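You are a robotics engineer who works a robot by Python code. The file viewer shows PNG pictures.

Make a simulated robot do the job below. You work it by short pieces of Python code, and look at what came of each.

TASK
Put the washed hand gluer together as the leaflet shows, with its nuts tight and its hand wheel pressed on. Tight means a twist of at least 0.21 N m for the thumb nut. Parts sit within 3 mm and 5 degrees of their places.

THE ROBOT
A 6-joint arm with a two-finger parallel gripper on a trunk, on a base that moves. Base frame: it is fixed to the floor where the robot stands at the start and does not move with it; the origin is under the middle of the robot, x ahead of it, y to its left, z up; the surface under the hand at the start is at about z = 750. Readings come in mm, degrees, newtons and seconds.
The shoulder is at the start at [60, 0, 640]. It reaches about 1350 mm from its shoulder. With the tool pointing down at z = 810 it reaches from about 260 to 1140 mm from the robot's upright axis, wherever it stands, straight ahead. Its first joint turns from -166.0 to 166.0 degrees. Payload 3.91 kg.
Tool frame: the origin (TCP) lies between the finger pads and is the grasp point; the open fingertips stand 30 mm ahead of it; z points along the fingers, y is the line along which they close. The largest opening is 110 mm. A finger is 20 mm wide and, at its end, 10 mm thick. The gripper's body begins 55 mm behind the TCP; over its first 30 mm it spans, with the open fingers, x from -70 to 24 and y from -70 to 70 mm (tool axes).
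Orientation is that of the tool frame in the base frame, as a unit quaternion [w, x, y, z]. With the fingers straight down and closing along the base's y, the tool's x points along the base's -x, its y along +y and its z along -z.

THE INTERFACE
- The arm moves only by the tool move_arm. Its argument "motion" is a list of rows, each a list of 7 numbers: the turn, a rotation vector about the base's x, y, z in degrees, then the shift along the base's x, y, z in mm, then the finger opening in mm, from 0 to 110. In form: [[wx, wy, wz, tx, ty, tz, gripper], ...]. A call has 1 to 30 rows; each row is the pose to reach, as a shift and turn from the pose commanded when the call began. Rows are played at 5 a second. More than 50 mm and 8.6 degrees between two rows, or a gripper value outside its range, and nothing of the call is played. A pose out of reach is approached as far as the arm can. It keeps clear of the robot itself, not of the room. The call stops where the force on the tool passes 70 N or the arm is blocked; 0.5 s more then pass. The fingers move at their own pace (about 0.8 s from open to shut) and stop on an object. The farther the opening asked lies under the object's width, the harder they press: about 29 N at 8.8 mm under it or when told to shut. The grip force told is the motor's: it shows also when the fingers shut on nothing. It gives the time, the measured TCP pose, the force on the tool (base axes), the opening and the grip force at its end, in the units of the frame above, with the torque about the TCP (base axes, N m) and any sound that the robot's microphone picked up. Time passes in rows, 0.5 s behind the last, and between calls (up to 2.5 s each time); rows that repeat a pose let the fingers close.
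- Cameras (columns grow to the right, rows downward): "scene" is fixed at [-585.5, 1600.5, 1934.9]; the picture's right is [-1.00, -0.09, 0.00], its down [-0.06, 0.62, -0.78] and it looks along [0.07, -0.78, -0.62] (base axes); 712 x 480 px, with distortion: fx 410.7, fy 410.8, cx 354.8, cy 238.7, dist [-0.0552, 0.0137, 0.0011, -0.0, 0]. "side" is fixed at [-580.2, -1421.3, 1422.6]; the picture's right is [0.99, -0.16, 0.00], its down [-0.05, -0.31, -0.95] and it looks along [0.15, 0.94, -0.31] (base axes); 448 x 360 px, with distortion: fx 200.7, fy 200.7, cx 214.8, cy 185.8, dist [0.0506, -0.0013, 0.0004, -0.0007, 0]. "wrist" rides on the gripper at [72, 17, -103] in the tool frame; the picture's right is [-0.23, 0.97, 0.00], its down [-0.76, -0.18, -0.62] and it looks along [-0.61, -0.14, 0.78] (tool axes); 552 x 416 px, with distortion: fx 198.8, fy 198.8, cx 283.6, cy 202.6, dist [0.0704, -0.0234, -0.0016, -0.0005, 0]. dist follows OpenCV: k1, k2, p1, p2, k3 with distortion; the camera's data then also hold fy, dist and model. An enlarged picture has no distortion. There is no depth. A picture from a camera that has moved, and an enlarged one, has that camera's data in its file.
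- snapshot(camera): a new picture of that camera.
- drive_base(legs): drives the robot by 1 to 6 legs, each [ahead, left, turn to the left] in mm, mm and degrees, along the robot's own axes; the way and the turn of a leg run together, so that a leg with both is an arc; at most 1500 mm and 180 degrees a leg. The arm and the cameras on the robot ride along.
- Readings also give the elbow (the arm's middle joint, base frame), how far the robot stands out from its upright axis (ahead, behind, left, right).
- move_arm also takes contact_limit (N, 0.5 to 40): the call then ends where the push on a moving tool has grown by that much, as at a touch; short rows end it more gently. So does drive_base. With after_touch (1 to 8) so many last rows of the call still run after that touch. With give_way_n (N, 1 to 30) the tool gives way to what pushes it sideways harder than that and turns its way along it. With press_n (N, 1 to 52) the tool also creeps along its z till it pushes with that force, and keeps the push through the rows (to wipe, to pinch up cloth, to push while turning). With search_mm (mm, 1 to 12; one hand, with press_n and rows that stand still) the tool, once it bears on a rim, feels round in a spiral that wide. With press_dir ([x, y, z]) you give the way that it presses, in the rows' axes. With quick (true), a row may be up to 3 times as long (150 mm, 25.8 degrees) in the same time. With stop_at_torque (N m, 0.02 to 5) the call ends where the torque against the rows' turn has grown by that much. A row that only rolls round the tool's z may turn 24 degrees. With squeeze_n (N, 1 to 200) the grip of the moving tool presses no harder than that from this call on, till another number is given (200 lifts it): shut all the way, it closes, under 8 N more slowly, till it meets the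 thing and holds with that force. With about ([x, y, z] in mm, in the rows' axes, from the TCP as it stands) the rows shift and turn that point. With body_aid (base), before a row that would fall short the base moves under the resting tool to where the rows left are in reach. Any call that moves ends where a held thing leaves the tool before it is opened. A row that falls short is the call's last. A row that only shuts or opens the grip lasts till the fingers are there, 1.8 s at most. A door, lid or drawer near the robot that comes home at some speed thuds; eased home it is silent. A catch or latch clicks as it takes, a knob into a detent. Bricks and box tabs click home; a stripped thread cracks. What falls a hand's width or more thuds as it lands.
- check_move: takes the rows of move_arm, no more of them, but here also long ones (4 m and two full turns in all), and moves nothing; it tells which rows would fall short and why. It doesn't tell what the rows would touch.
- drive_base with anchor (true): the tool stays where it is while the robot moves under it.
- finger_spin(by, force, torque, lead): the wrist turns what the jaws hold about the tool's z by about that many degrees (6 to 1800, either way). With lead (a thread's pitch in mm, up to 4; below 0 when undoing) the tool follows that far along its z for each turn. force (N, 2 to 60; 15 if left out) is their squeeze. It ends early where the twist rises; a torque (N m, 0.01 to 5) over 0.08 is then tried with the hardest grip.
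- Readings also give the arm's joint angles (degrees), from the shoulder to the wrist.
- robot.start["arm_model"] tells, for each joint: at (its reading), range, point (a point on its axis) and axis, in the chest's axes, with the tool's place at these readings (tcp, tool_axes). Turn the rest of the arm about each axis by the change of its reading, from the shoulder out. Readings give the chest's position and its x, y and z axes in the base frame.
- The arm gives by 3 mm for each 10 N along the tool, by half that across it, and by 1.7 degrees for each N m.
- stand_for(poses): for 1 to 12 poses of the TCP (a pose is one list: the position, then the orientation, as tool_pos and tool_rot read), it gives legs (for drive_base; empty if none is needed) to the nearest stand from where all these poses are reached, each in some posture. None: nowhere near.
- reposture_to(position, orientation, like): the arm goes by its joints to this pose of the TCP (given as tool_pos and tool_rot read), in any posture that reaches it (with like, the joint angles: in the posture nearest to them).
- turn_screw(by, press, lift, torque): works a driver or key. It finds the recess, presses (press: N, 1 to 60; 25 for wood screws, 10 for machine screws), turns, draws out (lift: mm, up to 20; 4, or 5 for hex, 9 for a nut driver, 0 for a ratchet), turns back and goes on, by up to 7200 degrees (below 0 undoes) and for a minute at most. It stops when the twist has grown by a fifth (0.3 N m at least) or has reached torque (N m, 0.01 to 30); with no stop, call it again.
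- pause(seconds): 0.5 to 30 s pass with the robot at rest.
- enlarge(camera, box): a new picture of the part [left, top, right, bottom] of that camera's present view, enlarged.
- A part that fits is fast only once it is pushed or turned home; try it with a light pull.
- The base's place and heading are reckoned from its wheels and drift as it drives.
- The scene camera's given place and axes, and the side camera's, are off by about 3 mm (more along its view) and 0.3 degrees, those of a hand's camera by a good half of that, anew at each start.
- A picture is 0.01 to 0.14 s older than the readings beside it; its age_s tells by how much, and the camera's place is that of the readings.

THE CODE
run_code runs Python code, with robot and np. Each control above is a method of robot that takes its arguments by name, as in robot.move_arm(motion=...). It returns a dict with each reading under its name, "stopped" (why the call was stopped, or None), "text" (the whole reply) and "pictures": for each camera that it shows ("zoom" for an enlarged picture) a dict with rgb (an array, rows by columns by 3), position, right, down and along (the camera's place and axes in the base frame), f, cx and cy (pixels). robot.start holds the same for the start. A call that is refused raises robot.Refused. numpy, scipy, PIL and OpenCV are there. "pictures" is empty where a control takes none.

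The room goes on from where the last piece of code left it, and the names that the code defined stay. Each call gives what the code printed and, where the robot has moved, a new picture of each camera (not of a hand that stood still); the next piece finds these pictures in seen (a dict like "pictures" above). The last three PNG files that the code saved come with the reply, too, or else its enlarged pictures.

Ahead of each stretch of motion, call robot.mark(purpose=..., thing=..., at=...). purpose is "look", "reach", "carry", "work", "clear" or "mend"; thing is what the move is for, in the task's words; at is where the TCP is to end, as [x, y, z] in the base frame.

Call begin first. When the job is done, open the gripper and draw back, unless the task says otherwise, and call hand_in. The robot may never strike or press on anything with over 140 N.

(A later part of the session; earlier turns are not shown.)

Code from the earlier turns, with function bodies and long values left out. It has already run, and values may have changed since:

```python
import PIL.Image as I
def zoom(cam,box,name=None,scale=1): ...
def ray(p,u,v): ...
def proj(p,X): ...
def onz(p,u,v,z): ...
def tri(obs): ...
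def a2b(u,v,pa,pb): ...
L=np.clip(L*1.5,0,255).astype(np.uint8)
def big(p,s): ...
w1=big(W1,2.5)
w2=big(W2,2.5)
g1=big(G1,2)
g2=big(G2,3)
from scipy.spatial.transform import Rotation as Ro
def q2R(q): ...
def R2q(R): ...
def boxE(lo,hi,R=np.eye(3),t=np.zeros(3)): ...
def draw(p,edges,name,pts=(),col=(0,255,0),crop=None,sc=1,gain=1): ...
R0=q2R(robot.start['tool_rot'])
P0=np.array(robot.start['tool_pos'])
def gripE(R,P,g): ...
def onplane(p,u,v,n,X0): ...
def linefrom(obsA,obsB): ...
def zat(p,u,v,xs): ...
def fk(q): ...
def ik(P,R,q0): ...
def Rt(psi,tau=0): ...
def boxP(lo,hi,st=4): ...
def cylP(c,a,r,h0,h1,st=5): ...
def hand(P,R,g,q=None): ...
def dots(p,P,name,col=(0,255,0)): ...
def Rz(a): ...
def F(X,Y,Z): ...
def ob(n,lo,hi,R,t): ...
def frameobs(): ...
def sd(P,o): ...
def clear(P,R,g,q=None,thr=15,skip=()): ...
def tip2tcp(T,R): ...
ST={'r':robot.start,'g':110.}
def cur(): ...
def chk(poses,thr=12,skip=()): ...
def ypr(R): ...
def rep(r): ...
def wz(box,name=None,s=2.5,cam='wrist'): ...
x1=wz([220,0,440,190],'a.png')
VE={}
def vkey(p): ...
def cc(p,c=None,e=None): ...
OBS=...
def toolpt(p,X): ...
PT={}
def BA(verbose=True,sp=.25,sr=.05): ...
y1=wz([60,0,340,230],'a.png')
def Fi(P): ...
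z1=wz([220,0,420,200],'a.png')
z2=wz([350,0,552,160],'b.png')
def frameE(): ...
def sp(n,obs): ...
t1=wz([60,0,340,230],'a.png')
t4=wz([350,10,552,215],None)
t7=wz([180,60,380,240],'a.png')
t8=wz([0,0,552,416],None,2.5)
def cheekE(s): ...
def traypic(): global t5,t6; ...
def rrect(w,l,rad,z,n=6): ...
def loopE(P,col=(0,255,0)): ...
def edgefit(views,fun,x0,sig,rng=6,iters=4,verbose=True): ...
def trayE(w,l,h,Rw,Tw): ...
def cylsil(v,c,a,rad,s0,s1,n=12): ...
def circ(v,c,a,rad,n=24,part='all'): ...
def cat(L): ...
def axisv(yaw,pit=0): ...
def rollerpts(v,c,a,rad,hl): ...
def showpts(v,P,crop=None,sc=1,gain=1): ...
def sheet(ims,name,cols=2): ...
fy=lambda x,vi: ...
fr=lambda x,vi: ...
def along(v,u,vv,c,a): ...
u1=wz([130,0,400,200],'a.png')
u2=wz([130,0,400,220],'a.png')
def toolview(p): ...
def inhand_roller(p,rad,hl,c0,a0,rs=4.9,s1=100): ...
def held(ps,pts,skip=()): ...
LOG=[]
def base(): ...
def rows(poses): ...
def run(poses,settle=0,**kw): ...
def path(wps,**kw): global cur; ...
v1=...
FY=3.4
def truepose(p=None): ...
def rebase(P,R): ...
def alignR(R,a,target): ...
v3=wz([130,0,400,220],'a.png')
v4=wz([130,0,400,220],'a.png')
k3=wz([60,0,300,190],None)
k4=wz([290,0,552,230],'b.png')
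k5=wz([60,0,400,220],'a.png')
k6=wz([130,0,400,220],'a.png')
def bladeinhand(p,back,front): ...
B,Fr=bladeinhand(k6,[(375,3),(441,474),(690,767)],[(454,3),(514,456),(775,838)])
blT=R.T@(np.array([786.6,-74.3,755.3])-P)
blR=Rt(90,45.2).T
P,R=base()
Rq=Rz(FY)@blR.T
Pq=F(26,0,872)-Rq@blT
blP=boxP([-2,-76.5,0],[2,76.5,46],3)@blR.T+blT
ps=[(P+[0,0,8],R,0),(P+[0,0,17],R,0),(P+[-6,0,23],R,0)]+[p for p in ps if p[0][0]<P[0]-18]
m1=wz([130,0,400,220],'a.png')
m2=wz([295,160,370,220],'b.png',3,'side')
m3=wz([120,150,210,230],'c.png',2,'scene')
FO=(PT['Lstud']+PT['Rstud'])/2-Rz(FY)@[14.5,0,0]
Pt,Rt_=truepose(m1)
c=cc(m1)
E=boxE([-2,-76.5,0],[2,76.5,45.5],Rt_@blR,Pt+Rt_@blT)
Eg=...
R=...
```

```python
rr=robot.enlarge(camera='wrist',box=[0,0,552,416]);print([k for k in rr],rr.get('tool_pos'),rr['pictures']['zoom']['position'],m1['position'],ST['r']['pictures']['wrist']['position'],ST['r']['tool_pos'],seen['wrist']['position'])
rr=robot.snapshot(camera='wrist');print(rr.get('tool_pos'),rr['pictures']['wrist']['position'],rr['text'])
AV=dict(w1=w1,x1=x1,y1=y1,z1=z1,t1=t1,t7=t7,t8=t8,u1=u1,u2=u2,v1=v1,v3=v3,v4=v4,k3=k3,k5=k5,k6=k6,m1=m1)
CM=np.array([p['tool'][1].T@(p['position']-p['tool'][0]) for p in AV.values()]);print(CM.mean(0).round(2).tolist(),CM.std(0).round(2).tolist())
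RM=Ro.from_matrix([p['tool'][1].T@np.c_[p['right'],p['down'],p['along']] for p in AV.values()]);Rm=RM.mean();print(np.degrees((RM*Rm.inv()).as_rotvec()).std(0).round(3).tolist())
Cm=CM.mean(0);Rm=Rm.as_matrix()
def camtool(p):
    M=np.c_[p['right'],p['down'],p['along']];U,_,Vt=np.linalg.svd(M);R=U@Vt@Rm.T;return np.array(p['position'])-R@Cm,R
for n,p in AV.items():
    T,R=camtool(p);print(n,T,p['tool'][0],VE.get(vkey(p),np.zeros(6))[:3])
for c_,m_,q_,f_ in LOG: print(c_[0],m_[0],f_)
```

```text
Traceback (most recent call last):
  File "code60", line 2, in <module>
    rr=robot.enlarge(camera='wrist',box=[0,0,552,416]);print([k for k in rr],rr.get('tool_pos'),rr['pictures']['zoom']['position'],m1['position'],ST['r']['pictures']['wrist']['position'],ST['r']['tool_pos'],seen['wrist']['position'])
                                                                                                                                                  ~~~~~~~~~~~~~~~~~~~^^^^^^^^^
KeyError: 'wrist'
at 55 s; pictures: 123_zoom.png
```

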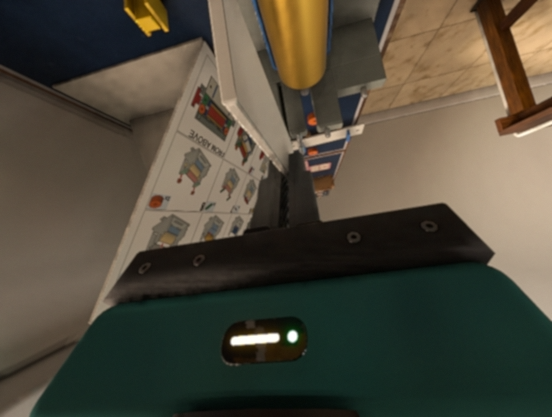

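```python
print([k for k in rr],rr.get('tool_pos'),rr['pictures']['zoom']['position'],m1['position'],ST['r']['tool_pos'],seen['wrist']['position'])
AV=dict(w1=w1,x1=x1,y1=y1,z1=z1,t1=t1,t7=t7,t8=t8,u1=u1,u2=u2,v1=v1,v3=v3,v4=v4,k3=k3,k5=k5,k6=k6,m1=m1)
CM=np.array([p['tool'][1].T@(p['position']-p['tool'][0]) for p in AV.values()]);print(CM.mean(0).round(2).tolist(),CM.std(0).round(2).tolist())
RM=Ro.from_matrix([p['tool'][1].T@np.c_[p['right'],p['down'],p['along']] for p in AV.values()]);Rm=RM.mean();print(np.degrees((RM*Rm.inv()).as_rotvec()).std(0).round(3).tolist())
Cm=CM.mean(0);Rm=Rm.as_matrix()
def camtool(p):
    M=np.c_[p['right'],p['down'],p['along']];U,_,Vt=np.linalg.svd(M);R=U@Vt@Rm.T;return np.array(p['position'])-R@Cm,R
for n,p in AV.items():
    T,R=camtool(p);print(n,T,p['tool'][0],VE.get(vkey(p),np.zeros(6))[:3],np.round(ypr(R),2).tolist())
for c_,m_,q_,f_ in LOG: print(c_[0],m_[0],f_,np.round(ypr(c_[1]),2).tolist())
I.new('RGB',(8,8)).save('a.png')
```

```text
['stopped', 'text', '0.98 times; it has an f, cx and cy of its own', 'pictures'] None [ 541.7 -126.9  950.5] [ 541.7 -126.9  950.5] [549.2, 0.2, 927.9] [ 541.7 -126.9  950.5]
[72.35, 16.66, -103.75] [0.67, 0.99, 0.82]
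[0.067, 0.067, 0.069]
w1 [ 633.9  -66.3 1088.5] [ 634.8  -67.5 1089.9] [ 0.4 -0.7 -0.1] [-0.0, -0.03, -0.01]
x1 [ 722.  -281.8  862.6] [ 721.1 -282.4  862.7] [-0.5 -0.2  0.3] [-96.21, 24.79, 0.13]
y1 [ 761.7 -289.5  800.8] [ 761.3 -288.5  800.3] [-0.2 -0.   0.1] [-95.85, 25.03, -0.24]
z1 [553.7 -18.9 947.3] [553.9 -18.3 946.2] [ 1.   0.2 -0.3] [-86.97, 25.12, 0.31]
t1 [551.5 -17.5 823.8] [551.6 -17.5 824. ] [0. 0. 0.] [-86.39, 25.14, -0.23]
t7 [550.8 -15.9 816.4] [551.7 -16.7 817.1] [0. 0. 0.] [-86.41, 25.04, 0.11]
t8 [550.2 -17.2 815.6] [551.9 -17.1 815.6] [0. 0. 0.] [-86.42, 24.98, -0.0]
u1 [ 645.1 -262.5  846.4] [ 647.  -262.7  846.6] [ 0.8 -0.3  0.1] [-98.92, 14.74, -0.25]
u2 [ 645.  -261.3  802.8] [ 644.4 -261.4  802.2] [-0.1  0.4 -0.6] [-99.0, 15.09, 0.21]
v1 [525.6 -12.6 907.5] [526.3 -12.6 907.2] [-0.3 -0.1  0.3] [93.17, 15.13, 0.09]
v3 [525.6 -16.2 876.8] [525.6 -16.1 877.9] [-0.3  0.1 -0.1] [93.66, 14.06, 0.14]
v4 [525.5 -16.  832.3] [525.5 -15.5 833.7] [0.  0.2 0.4] [93.91, 14.52, 0.19]
k3 [753.5 -75.6 834.3] [754.5 -76.6 834.4] [-0.1  0.1 -0.3] [90.91, 44.45, -0.18]
k5 [784.5 -70.6 812.2] [784.9 -70.7 811. ] [0. 0. 0.] [91.59, 45.19, 0.17]
k6 [785.6 -71.2 812.2] [786.7 -71.4 810.9] [0. 0. 0.] [91.49, 45.25, 0.27]
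m1 [550.8  -1.5 928.7] [549.2   0.2 927.9] [-0.6 -0.1  0.1] [93.49, 45.17, -0.17]
[524.3 -14.8 907.4] [526.3 -12.6 907.2] True [93.6, 15.0, -0.0]
[525.4 -15.3 875.9] [525.6 -16.1 877.9] True [93.68, 14.11, 0.05]
[525.5 -15.5 833.7] [525.5 -15.5 833.7] False [93.79, 14.56, 0.25]
[525.5 -15.5 833.7] [525.8 -16.2 833. ] True [93.79, 14.56, 0.25]
[754.6 -73.5 834.7] [754.5 -76.6 834.4] True [91.1, 45.0, 0.0]
[784.9 -73.5 811.7] [784.9 -70.7 811. ] True [91.4, 45.0, 0.0]
[784.9 -73.5 811.7] [786.7 -71.4 810.9] True [91.4, 45.0, 0.0]
[550.9  -2.8 927.6] [549.2   0.2 927.9] True [93.4, 45.2, 0.0]
at 55 s; pictures: a.png
```

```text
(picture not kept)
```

```python
for n,p in list(globals().items()):
    if isinstance(p,dict) and p.get('cam')=='wrist' and 'position' in p:
        if 'read' not in p: p['read']=p['tool']
        p['tool']=camtool(p)
g1['tool']=g2['tool']=(0.7*w1['tool'][0]+.3*P0,R0)
def wz(box,name=None,s=2.5,cam='wrist'):
    p=big(zoom(cam,box),s);p['cam']=cam;p['read']=cur();p['tool']=camtool(p) if cam=='wrist' else cur()
    if name: I.fromarray(p['rgb']).save(name)
    return p
def est():
    T,R=camtool(zoom('wrist',[200,100,300,175]));P,Rr=cur()
    return .75*T+.25*P,Ro.from_matrix([R,Rr]).mean([.7,.3]).as_matrix()
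def truepose(p):
    P,R=p['tool'];e=VE.get(vkey(p),np.zeros(6));return P+e[:3],Ro.from_rotvec(np.radians(e[3:])).as_matrix()@R
def run(poses,gain=.6,**kw):
    r=robot.move_arm(motion=rows(poses),**kw);ST['g']=poses[-1][2]
    free=r['stopped'] is None and not any(k in kw for k in('press_n','give_way_n','search_mm'))
    rep(r);T,R=est();Pc,Rc_=poses[-1][:2]
    print('   est',T,'frame',Fi(T),np.round(ypr(R),2).tolist(),'err',T-Pc)
    if free: ST['cmd']=(Pc+gain*(T-Pc),Ro.from_matrix([R,Rc_]).mean([gain,1-gain]).as_matrix())
    else: ST['cmd']=(T,R)
    return r
BA(False,sp=.35,sr=.07)
FO=(PT['Lstud']+PT['Rstud'])/2-Rz(FY)@[14.5,0,0];FO[2]=0;frameobs();print(FO)
for k in ['Lstud','Rstud','Lpin','Rpin','Lfeed','Rfeed']: print(k,PT[k],Fi(PT[k]))
print([e[:3].round(1).tolist() for e in VE.values()])
B,Fr=bladeinhand(m1,[(379,3),(441,474),(690,767)],[(454,3),(516,454),(775,838)])
Pt,Rt_=truepose(m1);print([Fi(Pt+Rt_@b) for b in B+Fr])
for n,o in dict(topL=[(m2,414,380),(m3,493,506)],topR=[(m2,655,478),(m3,650,314)],botL=[(m2,399,473),(m3,529,605)]).items():
    X,e=tri([(cc(a),b,c) for a,b,c in o]);print(n,Fi(X),e)
c=cc(m1);print('groove',[Fi(onplane(c,u,v,Rz(FY)[:,1],F(0,70,0))) for u,v in [(722,372),(745,367)]])
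c=cc(v4);print([Fi(onplane(c,u,v,Rz(FY)[:,1],F(0,-82.3,0))) for u,v in [(290,212),(342,198),(512,145),(640,108),(52,548),(132,520)]])
print('tip',Fi(Pt+30*Rt_[:,2]))
```

```text
Traceback (most recent call last):
  File "code62", line 3, in <module>
    if isinstance(p,dict) and p.get('cam')=='wrist' and 'position' in p:
                              ^^^^^^^^^^^^^^^^^^^^^
ValueError: The truth value of an array with more than one element is ambiguous. Use a.any() or a.all()
at 55 s; pictures: none, as the robot has not moved
```

```python
for n,p in list(globals().items()):
    if isinstance(p,dict) and 'position' in p and p.get('cam')=='wrist':
        if 'read' not in p: p['read']=p['tool']
        p['tool']=camtool(p)
g1['tool']=g2['tool']=(0.7*w1['tool'][0]+.3*P0,R0)
def wz(box,name=None,s=2.5,cam='wrist'):
    p=big(zoom(cam,box),s);p['cam']=cam;p['read']=cur();p['tool']=camtool(p) if cam=='wrist' else cur()
    if name: I.fromarray(p['rgb']).save(name)
    return p
def est():
    T,R=camtool(zoom('wrist',[200,100,300,175]));P,Rr=cur()
    return .75*T+.25*P,Ro.from_matrix([R,Rr]).mean([.7,.3]).as_matrix()
def truepose(p):
    P,R=p['tool'];e=VE.get(vkey(p),np.zeros(6));return P+e[:3],Ro.from_rotvec(np.radians(e[3:])).as_matrix()@R
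def run(poses,gain=.6,**kw):
    r=robot.move_arm(motion=rows(poses),**kw);ST['g']=poses[-1][2]
    free=r['stopped'] is None and not any(k in kw for k in('press_n','give_way_n','search_mm'))
    rep(r);T,R=est();Pc,Rc_=poses[-1][:2]
    print('   est',T,'frame',Fi(T),np.round(ypr(R),2).tolist(),'err',T-Pc)
    if free: ST['cmd']=(Pc+gain*(T-Pc),Ro.from_matrix([R,Rc_]).mean([gain,1-gain]).as_matrix())
    else: ST['cmd']=(T,R)
    return r
BA(False,sp=.35,sr=.07)
FO=(PT['Lstud']+PT['Rstud'])/2-Rz(FY)@[14.5,0,0];FO[2]=0;frameobs();print(FO)
for k in ['Lstud','Rstud','Lpin','Rpin','Lfeed','Rfeed']: print(k,PT[k],Fi(PT[k]))
print([e[:3].round(1).tolist() for e in VE.values()])
B,Fr=bladeinhand(m1,[(379,3),(441,474),(690,767)],[(454,3),(516,454),(775,838)])
Pt,Rt_=truepose(m1);print([Fi(Pt+Rt_@b) for b in B+Fr])
for n,o in dict(topL=[(m2,414,380),(m3,493,506)],topR=[(m2,655,478),(m3,650,314)],botL=[(m2,399,473),(m3,529,605)]).items():
    X,e=tri([(cc(a),b,c) for a,b,c in o]);print(n,Fi(X),e)
c=cc(m1);print('groove',[Fi(onplane(c,u,v,Rz(FY)[:,1],F(0,70,0))) for u,v in [(722,372),(745,367)]])
c=cc(v4);print([Fi(onplane(c,u,v,Rz(FY)[:,1],F(0,-82.3,0))) for u,v in [(290,212),(342,198),(512,145),(640,108),(52,548),(132,520)]])
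print('tip',Fi(Pt+30*Rt_[:,2]))
print('near corner, wrist+scene+side',Fi(tri([(cc(m1),478,466),(cc(m2),655,478),(cc(m3),650,314)])[0]))
```

```text
cost 75.4 table 750.0 {'wrist': [0.03, -0.46, 1.96, 0.12, -0.03, -0.05], 'scene': [0.15, 5.62, 0.74, 0.16, -0.03, -0.2], 'side': [0.63, -0.59, 1.77, -0.02, 0.02, -0.05]} sig wrist [0.18, 0.61, 0.44, 0.08, 0.07, 0.05]
[525.5  -7.3   0. ]
Lstud [535.4  69.5 881.2] [ 14.4  76.  881.2]
Rstud [544.5 -82.3 881.5] [ 14.6 -76.  881.5]
Lpin [505.9  68.6 869. ] [-15.   76.9 869. ]
Rpin [515.5 -84.4 869.1] [-14.5 -76.3 869.1]
Lfeed [464.   65.3 836.4] [-57.1  76.1 836.4]
Rfeed [473.1 -86.6 835.9] [-56.9 -76.  835.9]
[[0.2, -0.6, -0.0], [-0.6, -0.1, 0.2], [0.4, 0.3, -0.2], [-0.2, -0.0, 0.1], [-0.1, -0.1, 0.2], [-0.2, 0.3, -0.5], [0.5, -0.2, 0.1], [-0.1, 0.1, -0.1], [0.2, 0.2, 0.2], [0.0, 0.1, -0.2], [-0.4, -0.1, 0.0]]
[array([ 27.3, -76.6, 892.2]), array([ 27.3, -76.5, 918.5]), array([ 27.2, -27.6, 918.7]), array([ 23.5, -76.1, 892.9]), array([ 23.5, -76.3, 918.3]), array([ 23.3,  -1.6, 920.7])]
topL [ 24.4  77.2 917.2] [0.03, 0.03]
topR [ 25.5 -75.  917.6] [0.25, 0.25]
botL [ 24.7  77.1 870.6] [0.15, 0.15]
groove [array([ 27.3,  70. , 803.1]), array([ 22.4,  70. , 803.3])]
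[array([ 27.1, -82.3, 803.7]), array([ 21.8, -82.3, 804.3]), array([  5.8, -82.3, 803.7]), array([ -5.8, -82.3, 804.2]), array([ 26.8, -82.3, 859.7]), array([ 22.2, -82.3, 858.8])]
tip [ 25.2  25.5 907.6]
near corner, wrist+scene+side [ 25.7 -75.1 917.6]
at 55 s; pictures: none, as the robot has not moved
```

```python
blT=Rt_.T@(F(25.2,0.9,871.8)-Pt);blR=Rt(90,45.2).T
rebase(Pt,Rt_)
Rq=Rz(FY)@blR.T;print(ypr(Rq),ypr(Rt_))
bp=lambda z,X=24.7,Y=0:(F(X,Y,z)-Rq@blT,Rq,0)
r=run([bp(z) for z in (869,866,864,862,860,858,856,853,850)],contact_limit=3.5)
m4=wz([130,0,400,220],'a.png')
m5=wz([295,160,370,220],None,3,'side');m6=wz([120,150,210,230],None,2,'scene')
sheet([draw(cc(m5),[],None,crop=(370,380,700,700),sc=2.6),draw(cc(m6),[],None,crop=(460,310,760,700),sc=2.2)],'b.png')
```

```text
[93.4 45.2  0. ] [93.5 45.2 -0.1]
stop: stopped in row 7: the force on the tool changed by as much as was asked; the commanded pose now lies on the row's line, as far along as the tool got | tcp [549.4  -2.2 916.6] tip [548.2  19.1 895.5] psi,tau,roll [93.46, 45.36, -0.13] F [-0.9, 1.0, -0.8] T [0.03, -0.01, -0.03] gap 3.2 gf 29.6
    joints allow a turn about the tool's z of: [290.0, -50.0] / stopped in row 7: the force on the tool changed by as much as was asked; the commanded pose now lies on the row's line, as far along as the tool got
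   est [548.5  -2.1 916.5] frame [ 23.3   3.8 916.5] [93.51, 45.31, -0.2] err [-1.5  0.4  9.6]
at 57 s; pictures: scene, wrist, side, a.png, b.png
```

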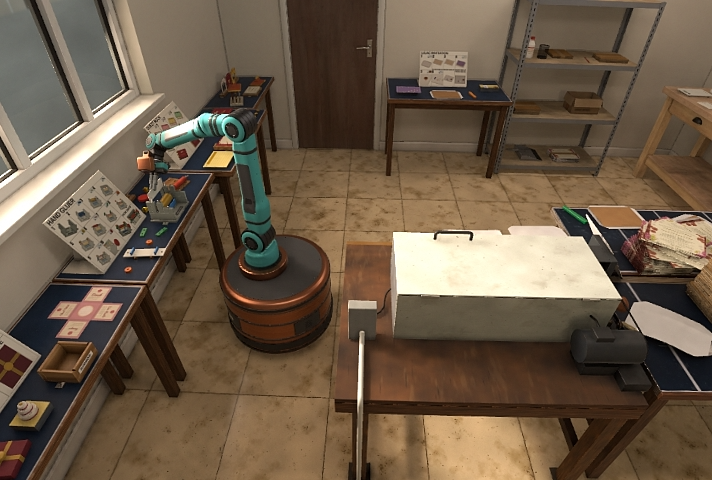

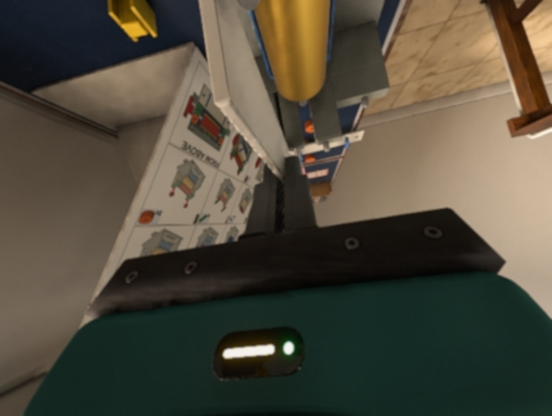

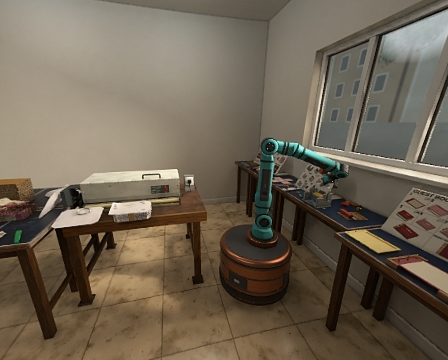

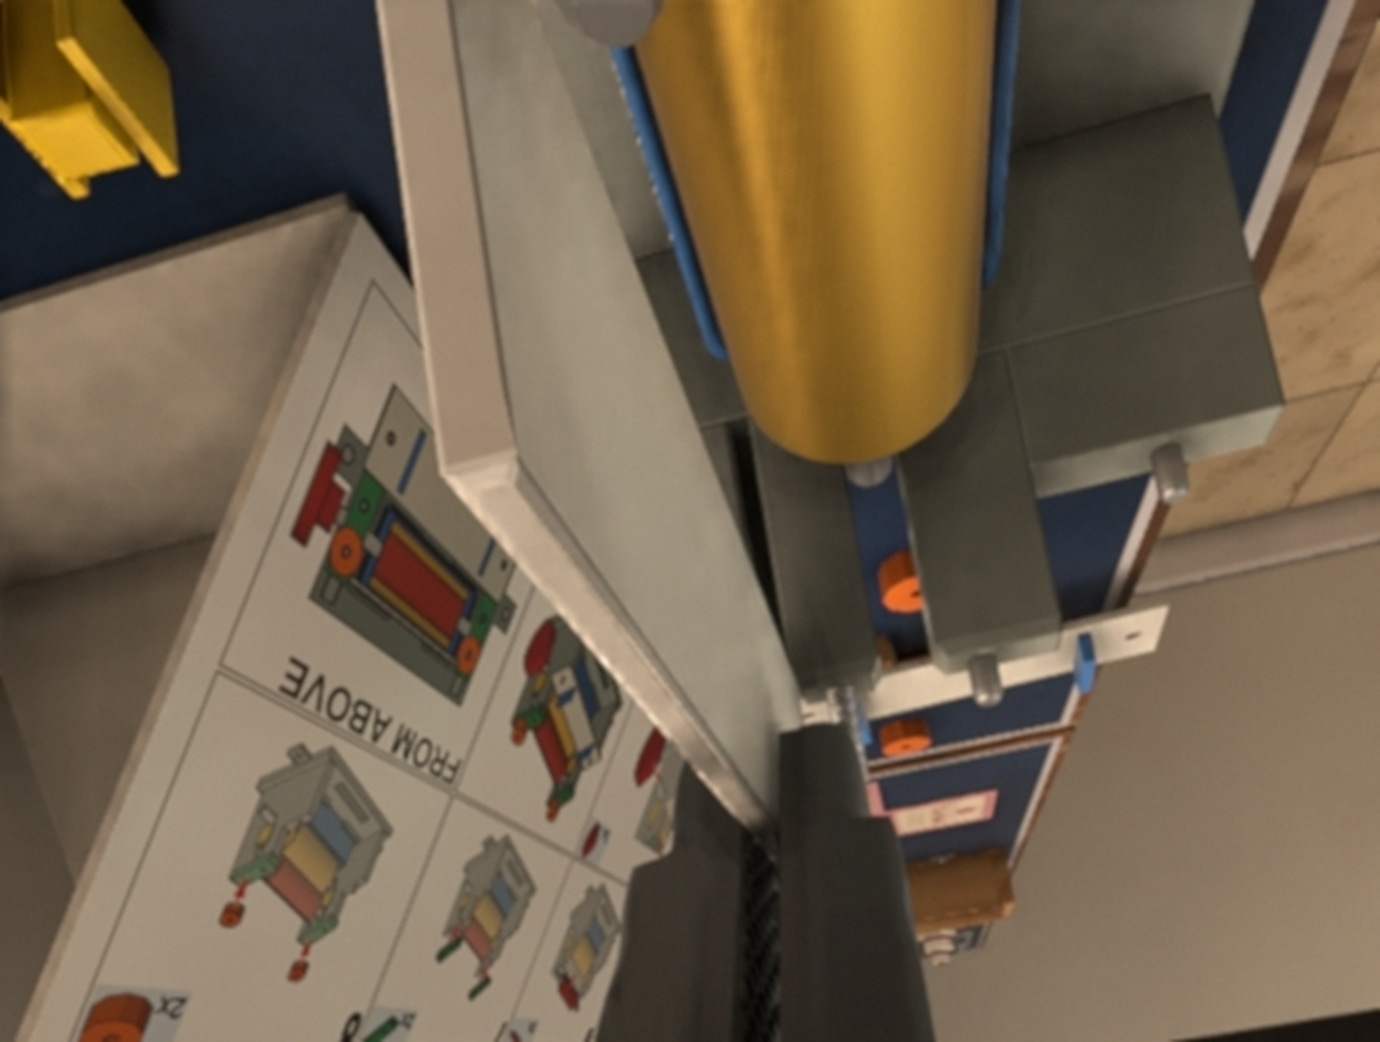

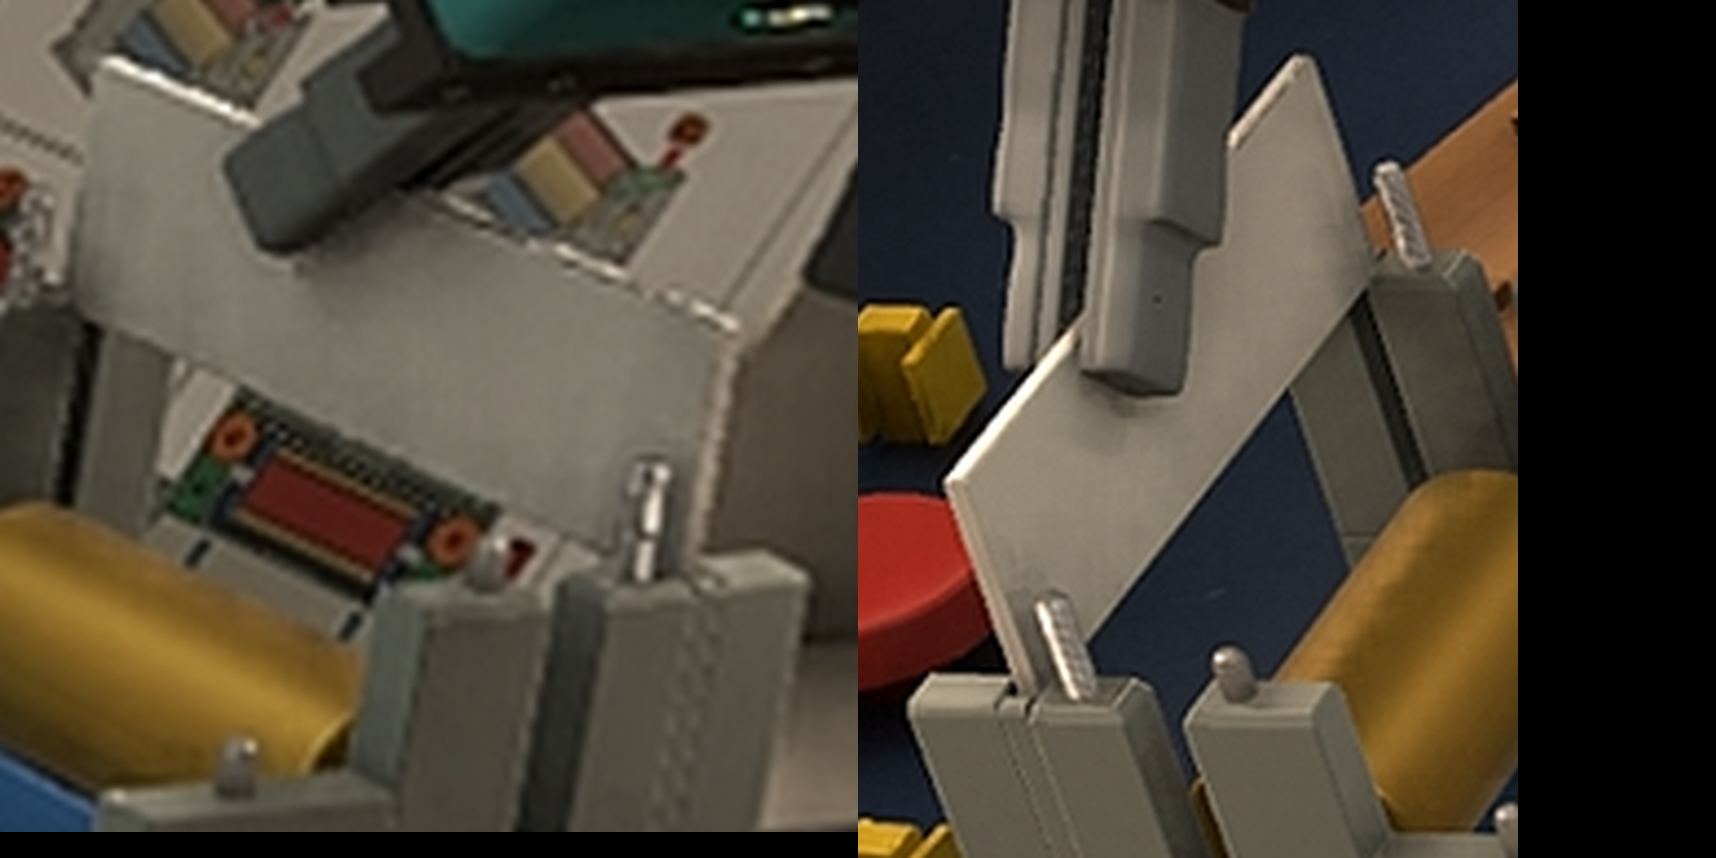

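```python
r=run([bp(860.3,24.3),bp(860.3,24.6)]+[bp(z,24.6) for z in (859,857.5,856,854,852,849)],contact_limit=3.5)
m5=wz([295,160,370,220],None,3,'side');m6=wz([120,150,210,230],None,2,'scene')
sheet([draw(cc(m5),[],None,crop=(370,380,700,700),sc=2.6),draw(cc(m6),[],None,crop=(460,310,760,700),sc=2.2)],'b.png')
```

```text
stop: stopped in row 4: the force on the tool changed by as much as was asked; the commanded pose now lies on the row's line, as far along as the tool got | tcp [551.8  -1.9 918.6] tip [550.3  19.2 897.3] psi,tau,roll [93.57, 44.83, 0.37] F [0.1, 1.6, -0.2] T [-0.01, -0.02, -0.01] gap 3.2 gf 28.8
    joints allow a turn about the tool's z of: [290.0, -50.0] / stopped in row 4: the force on the tool changed by as much as was asked; the commanded pose now lies on the row's line, as far along as the tool got
   est [550.9  -2.5 918.7] frame [ 25.7   3.3 918.7] [93.53, 44.8, 0.35] err [ 0.9  0.1 12.8]
at 58 s; pictures: scene, wrist, side, b.png
```

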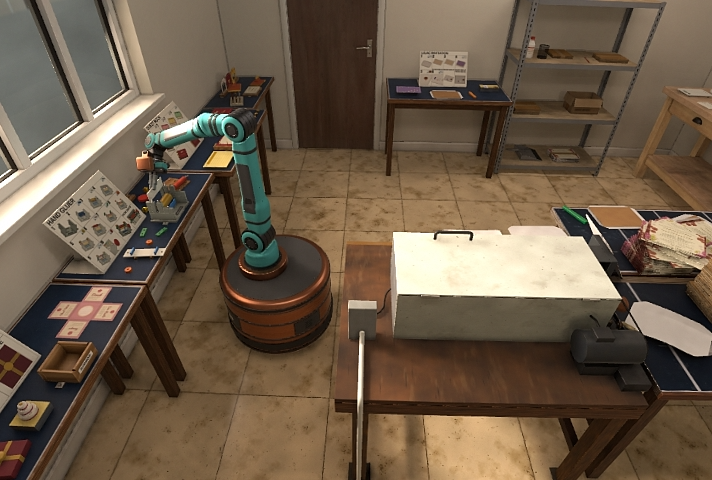

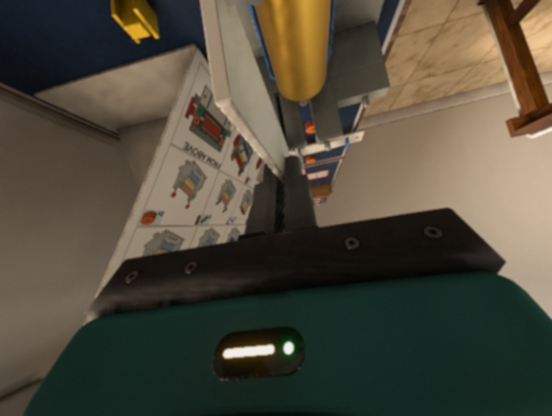

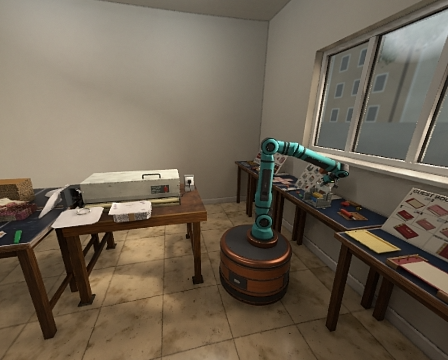

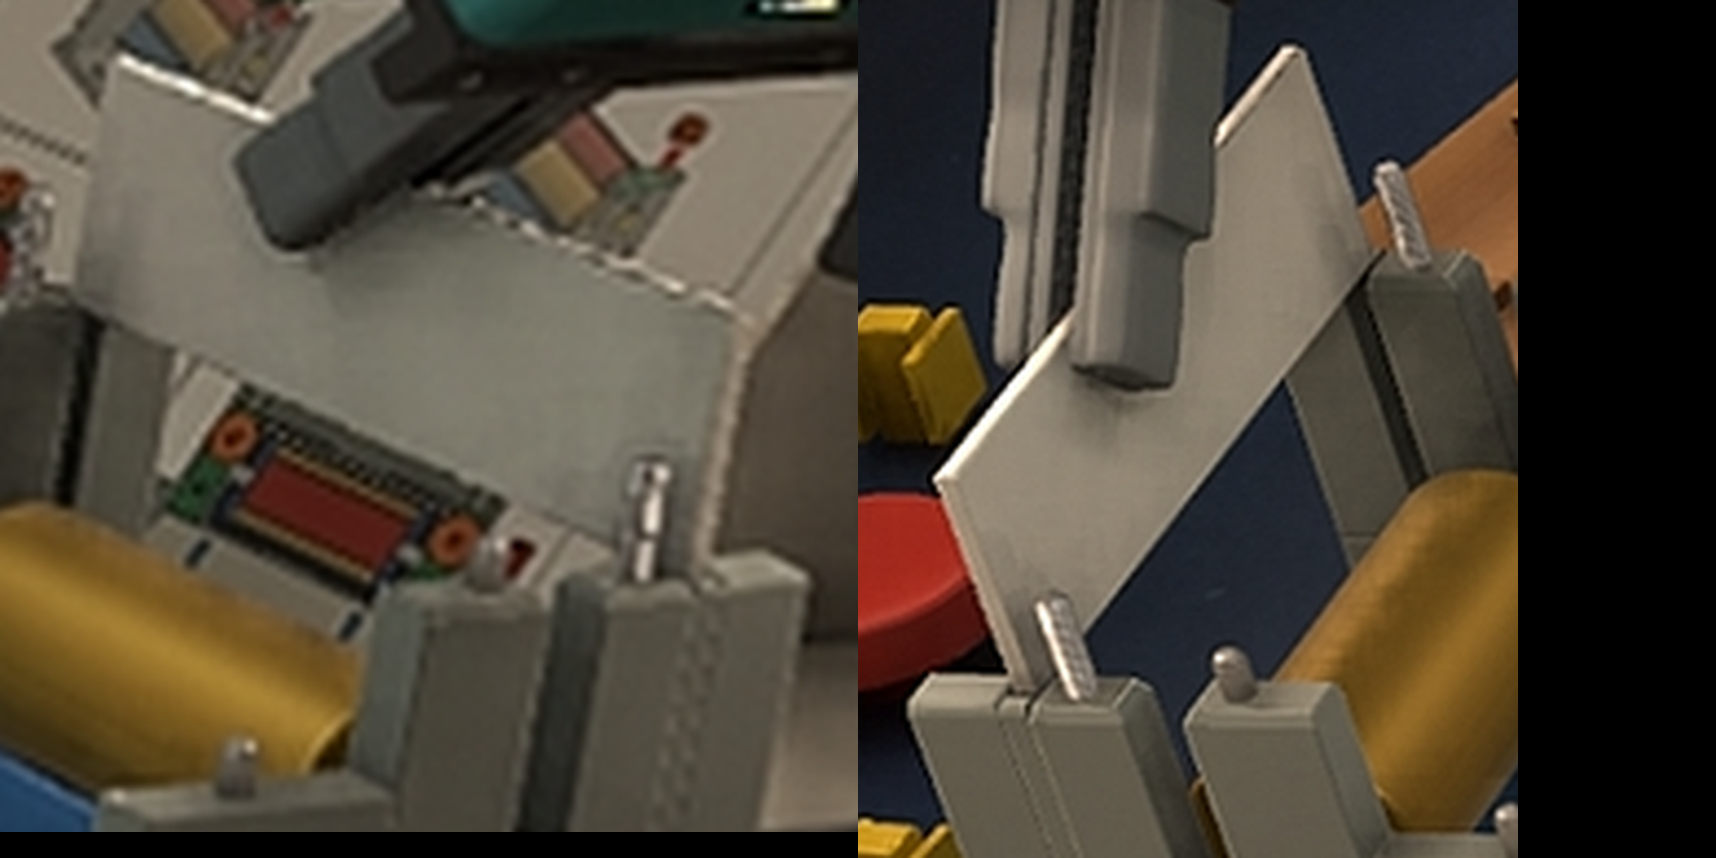

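```python
Pb,Rb=base();rebase(Pb+Rz(FY)@[0.2,0,0],Ro.from_matrix([Rb,Rq]).mean().as_matrix())
r=run([bp(862,24.7)]+[bp(z,24.7) for z in (861,859.5,858,856.5,855,853,851,848)],contact_limit=10)
m5=wz([295,160,370,220],None,3,'side');m6=wz([120,150,210,230],None,2,'scene')
sheet([draw(cc(m5),[],None,crop=(370,380,700,700),sc=2.6),draw(cc(m6),[],None,crop=(460,310,760,700),sc=2.2)],'b.png')
```

```text
stop: None | tcp [550.2  -2.6 904.3] tip [549.1  18.7 883.2] psi,tau,roll [93.25, 45.36, -0.22] F [1.0, 0.6, 0.2] T [0.0, -0.1, 0.1] gap 3.2 gf 29.5
    joints allow a turn about the tool's z of: [290.0, -50.0]
   est [548.6  -2.4 903.5] frame [ 23.4   3.5 903.5] [93.24, 45.33, -0.16] err [-1.5  0.2 -1.4]
at 60 s; pictures: scene, wrist, side, b.png
```

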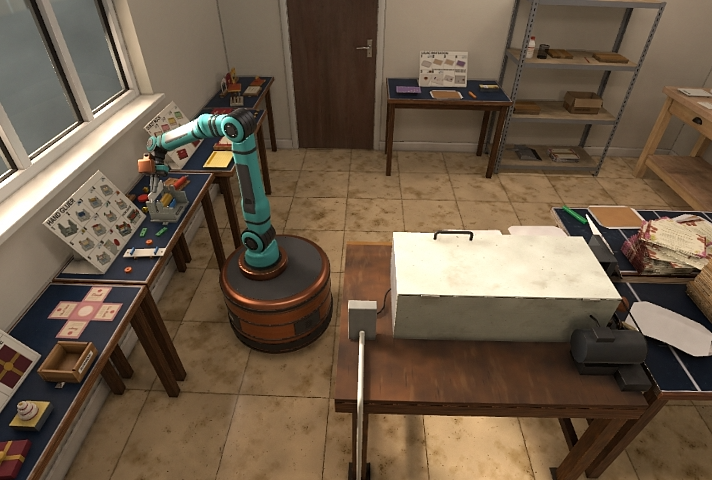

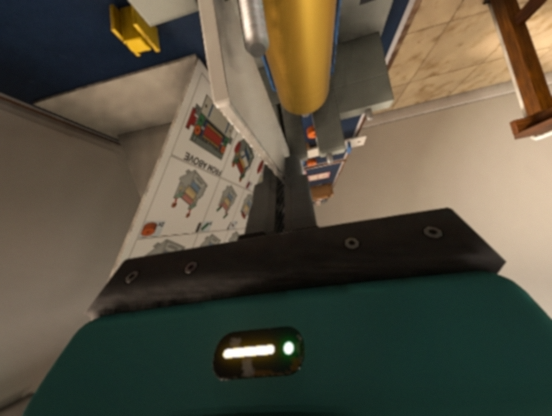

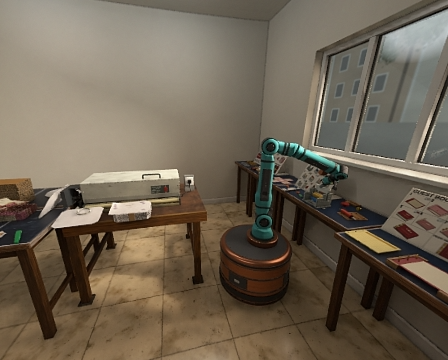

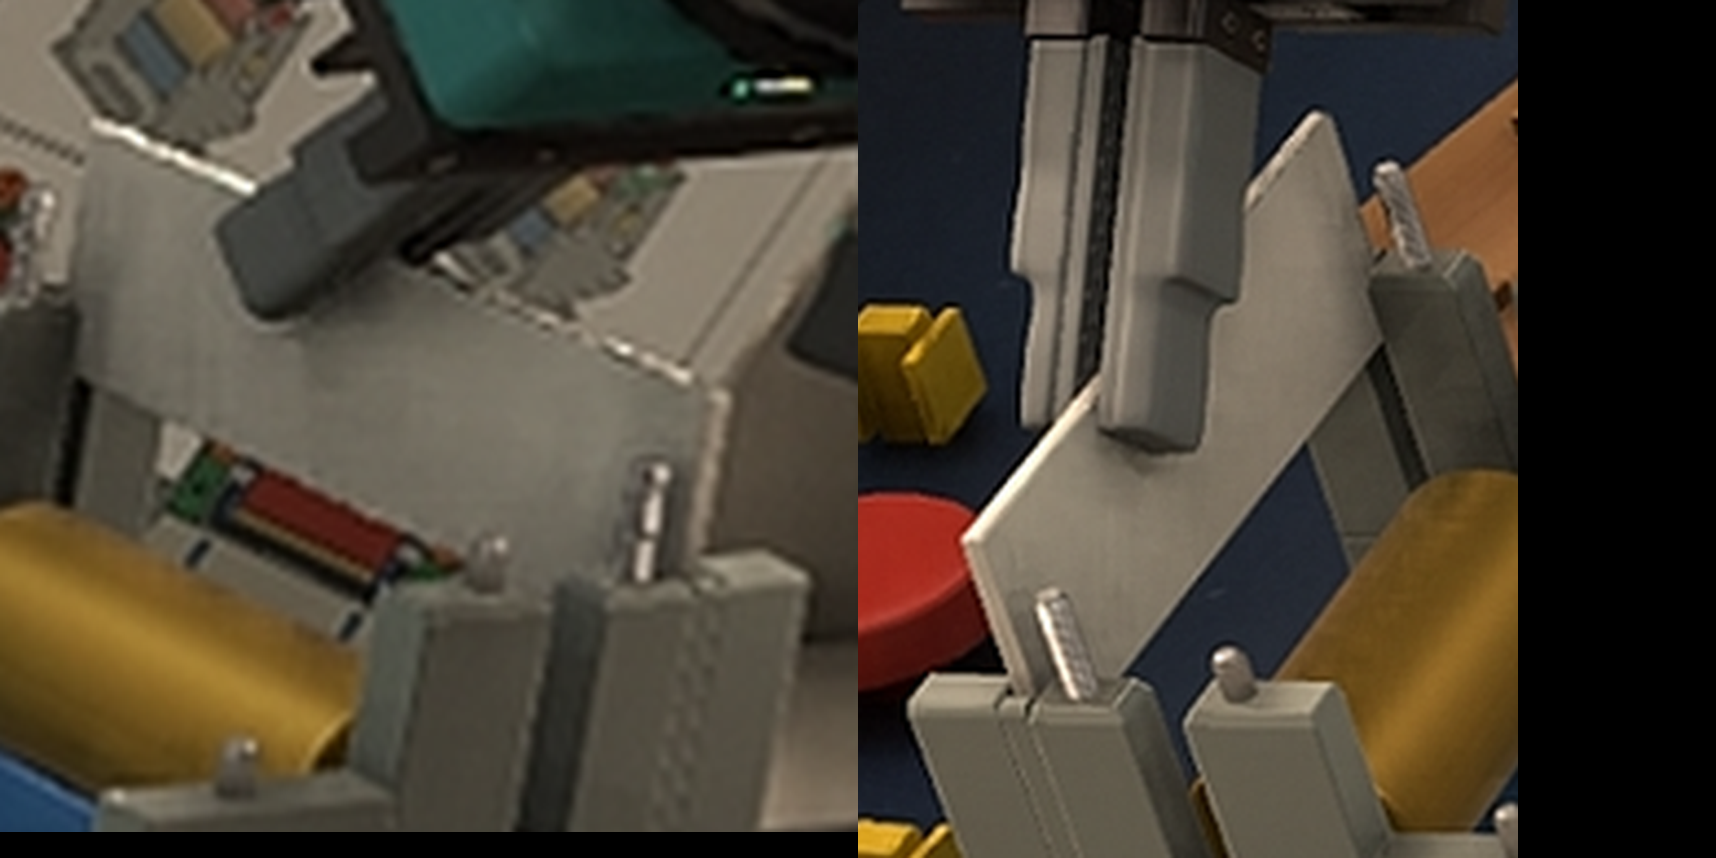

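```python
r=run([bp(z,24.4) for z in (843,838,833,828,823,818,814,811,808.5,806.5,805,803.5,802,800.5)],contact_limit=8)
m5=wz([295,160,370,220],None,3,'side');m6=wz([120,150,210,230],None,2,'scene')
sheet([draw(cc(m5),[],None,crop=(340,420,700,760),sc=2.5),draw(cc(m6),[],None,crop=(460,340,800,760),sc=2.0)],'b.png')
P,R=base();print(Fi(P+R@blT))
```

```text
stop: None | tcp [551.2  -2.2 859.7] tip [549.9  19.  838.6] psi,tau,roll [93.3, 45.19, 0.12] F [-0.8, 2.3, 4.4] T [0.43, 0.05, 0.07] gap 3.2 gf 29.1
    joints allow a turn about the tool's z of: [290.0, -40.0]
   est [550.2  -1.2 858.9] frame [ 25.1   4.6 858.9] [93.22, 45.09, 0.09] err [0.5 1.3 1.5]
[ 24.7   0.7 801.4]
at 63 s; pictures: scene, wrist, side, b.png
```

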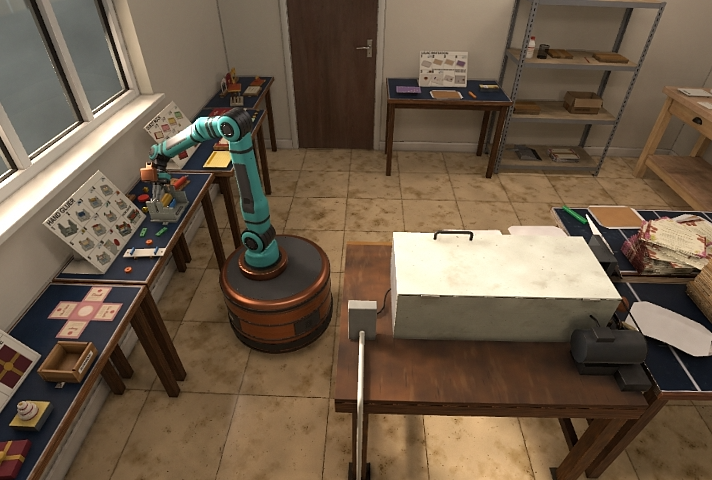

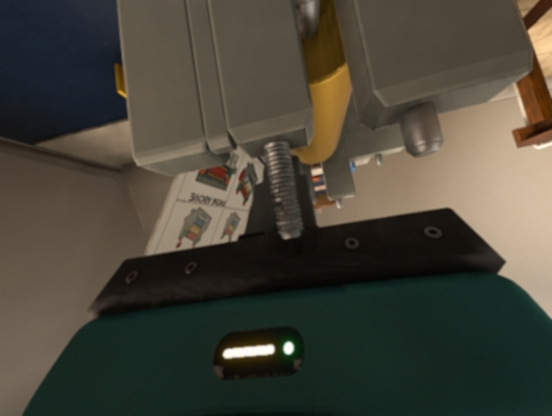

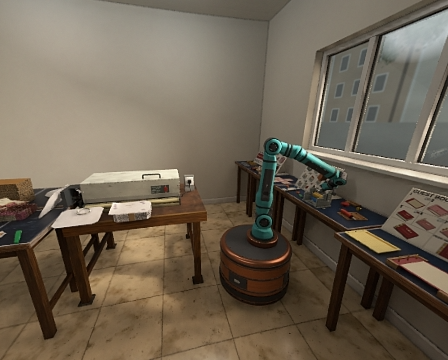

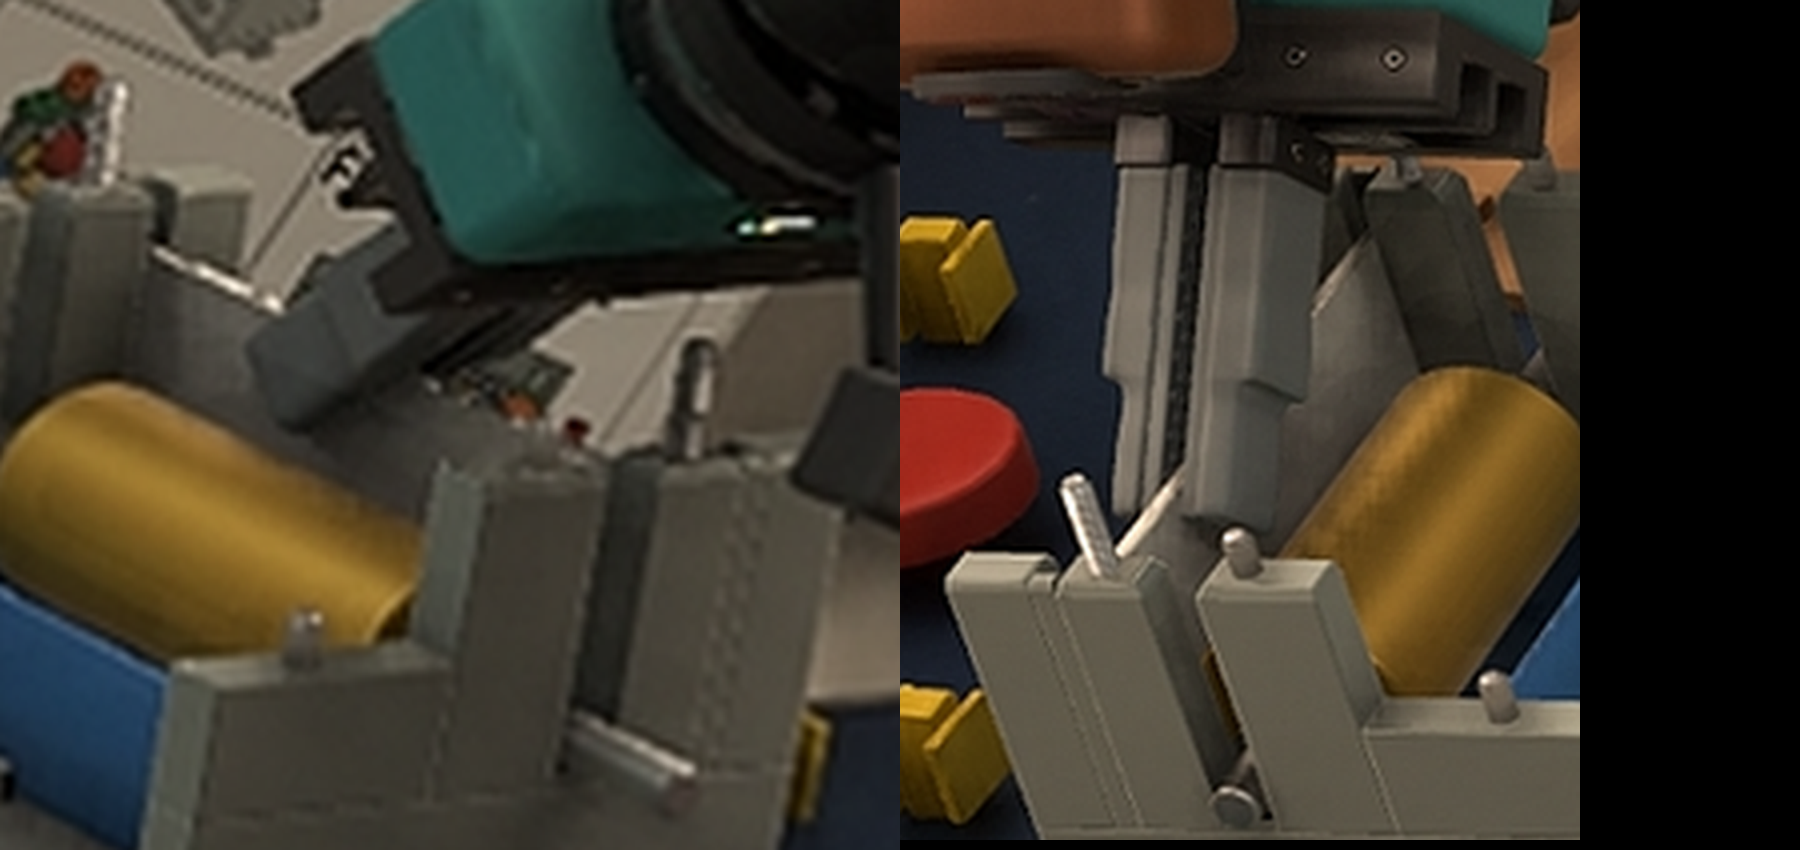

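```python
def cropat(v,X,half,size=520,gain=1.3,E=()):
    c=cc(v);u=proj(c,X);d=(np.array(X)-c['position'])@c['along'];h=c['f']*half/d
    box=tuple(int(round(a)) for a in (u[0]-h,u[1]-h,u[0]+h,u[1]+h));sc=size/(box[2]-box[0])
    return draw(c,E,None,crop=box,sc=sc,gain=gain)
XB=[614,0,763];XA=[720,-193,763]
sheet([cropat(v,XB,30) for v in (t4,k4,v3,w2,m4,m3)]+[cropat(v,XA,30) for v in (z2,m2,m3)],'a.png',3)
I.fromarray(L[585:1020,40:905]).resize((1730,870),I.LANCZOS).save('b.png')
```

```text
at 63 s; pictures: a.png, b.png
```

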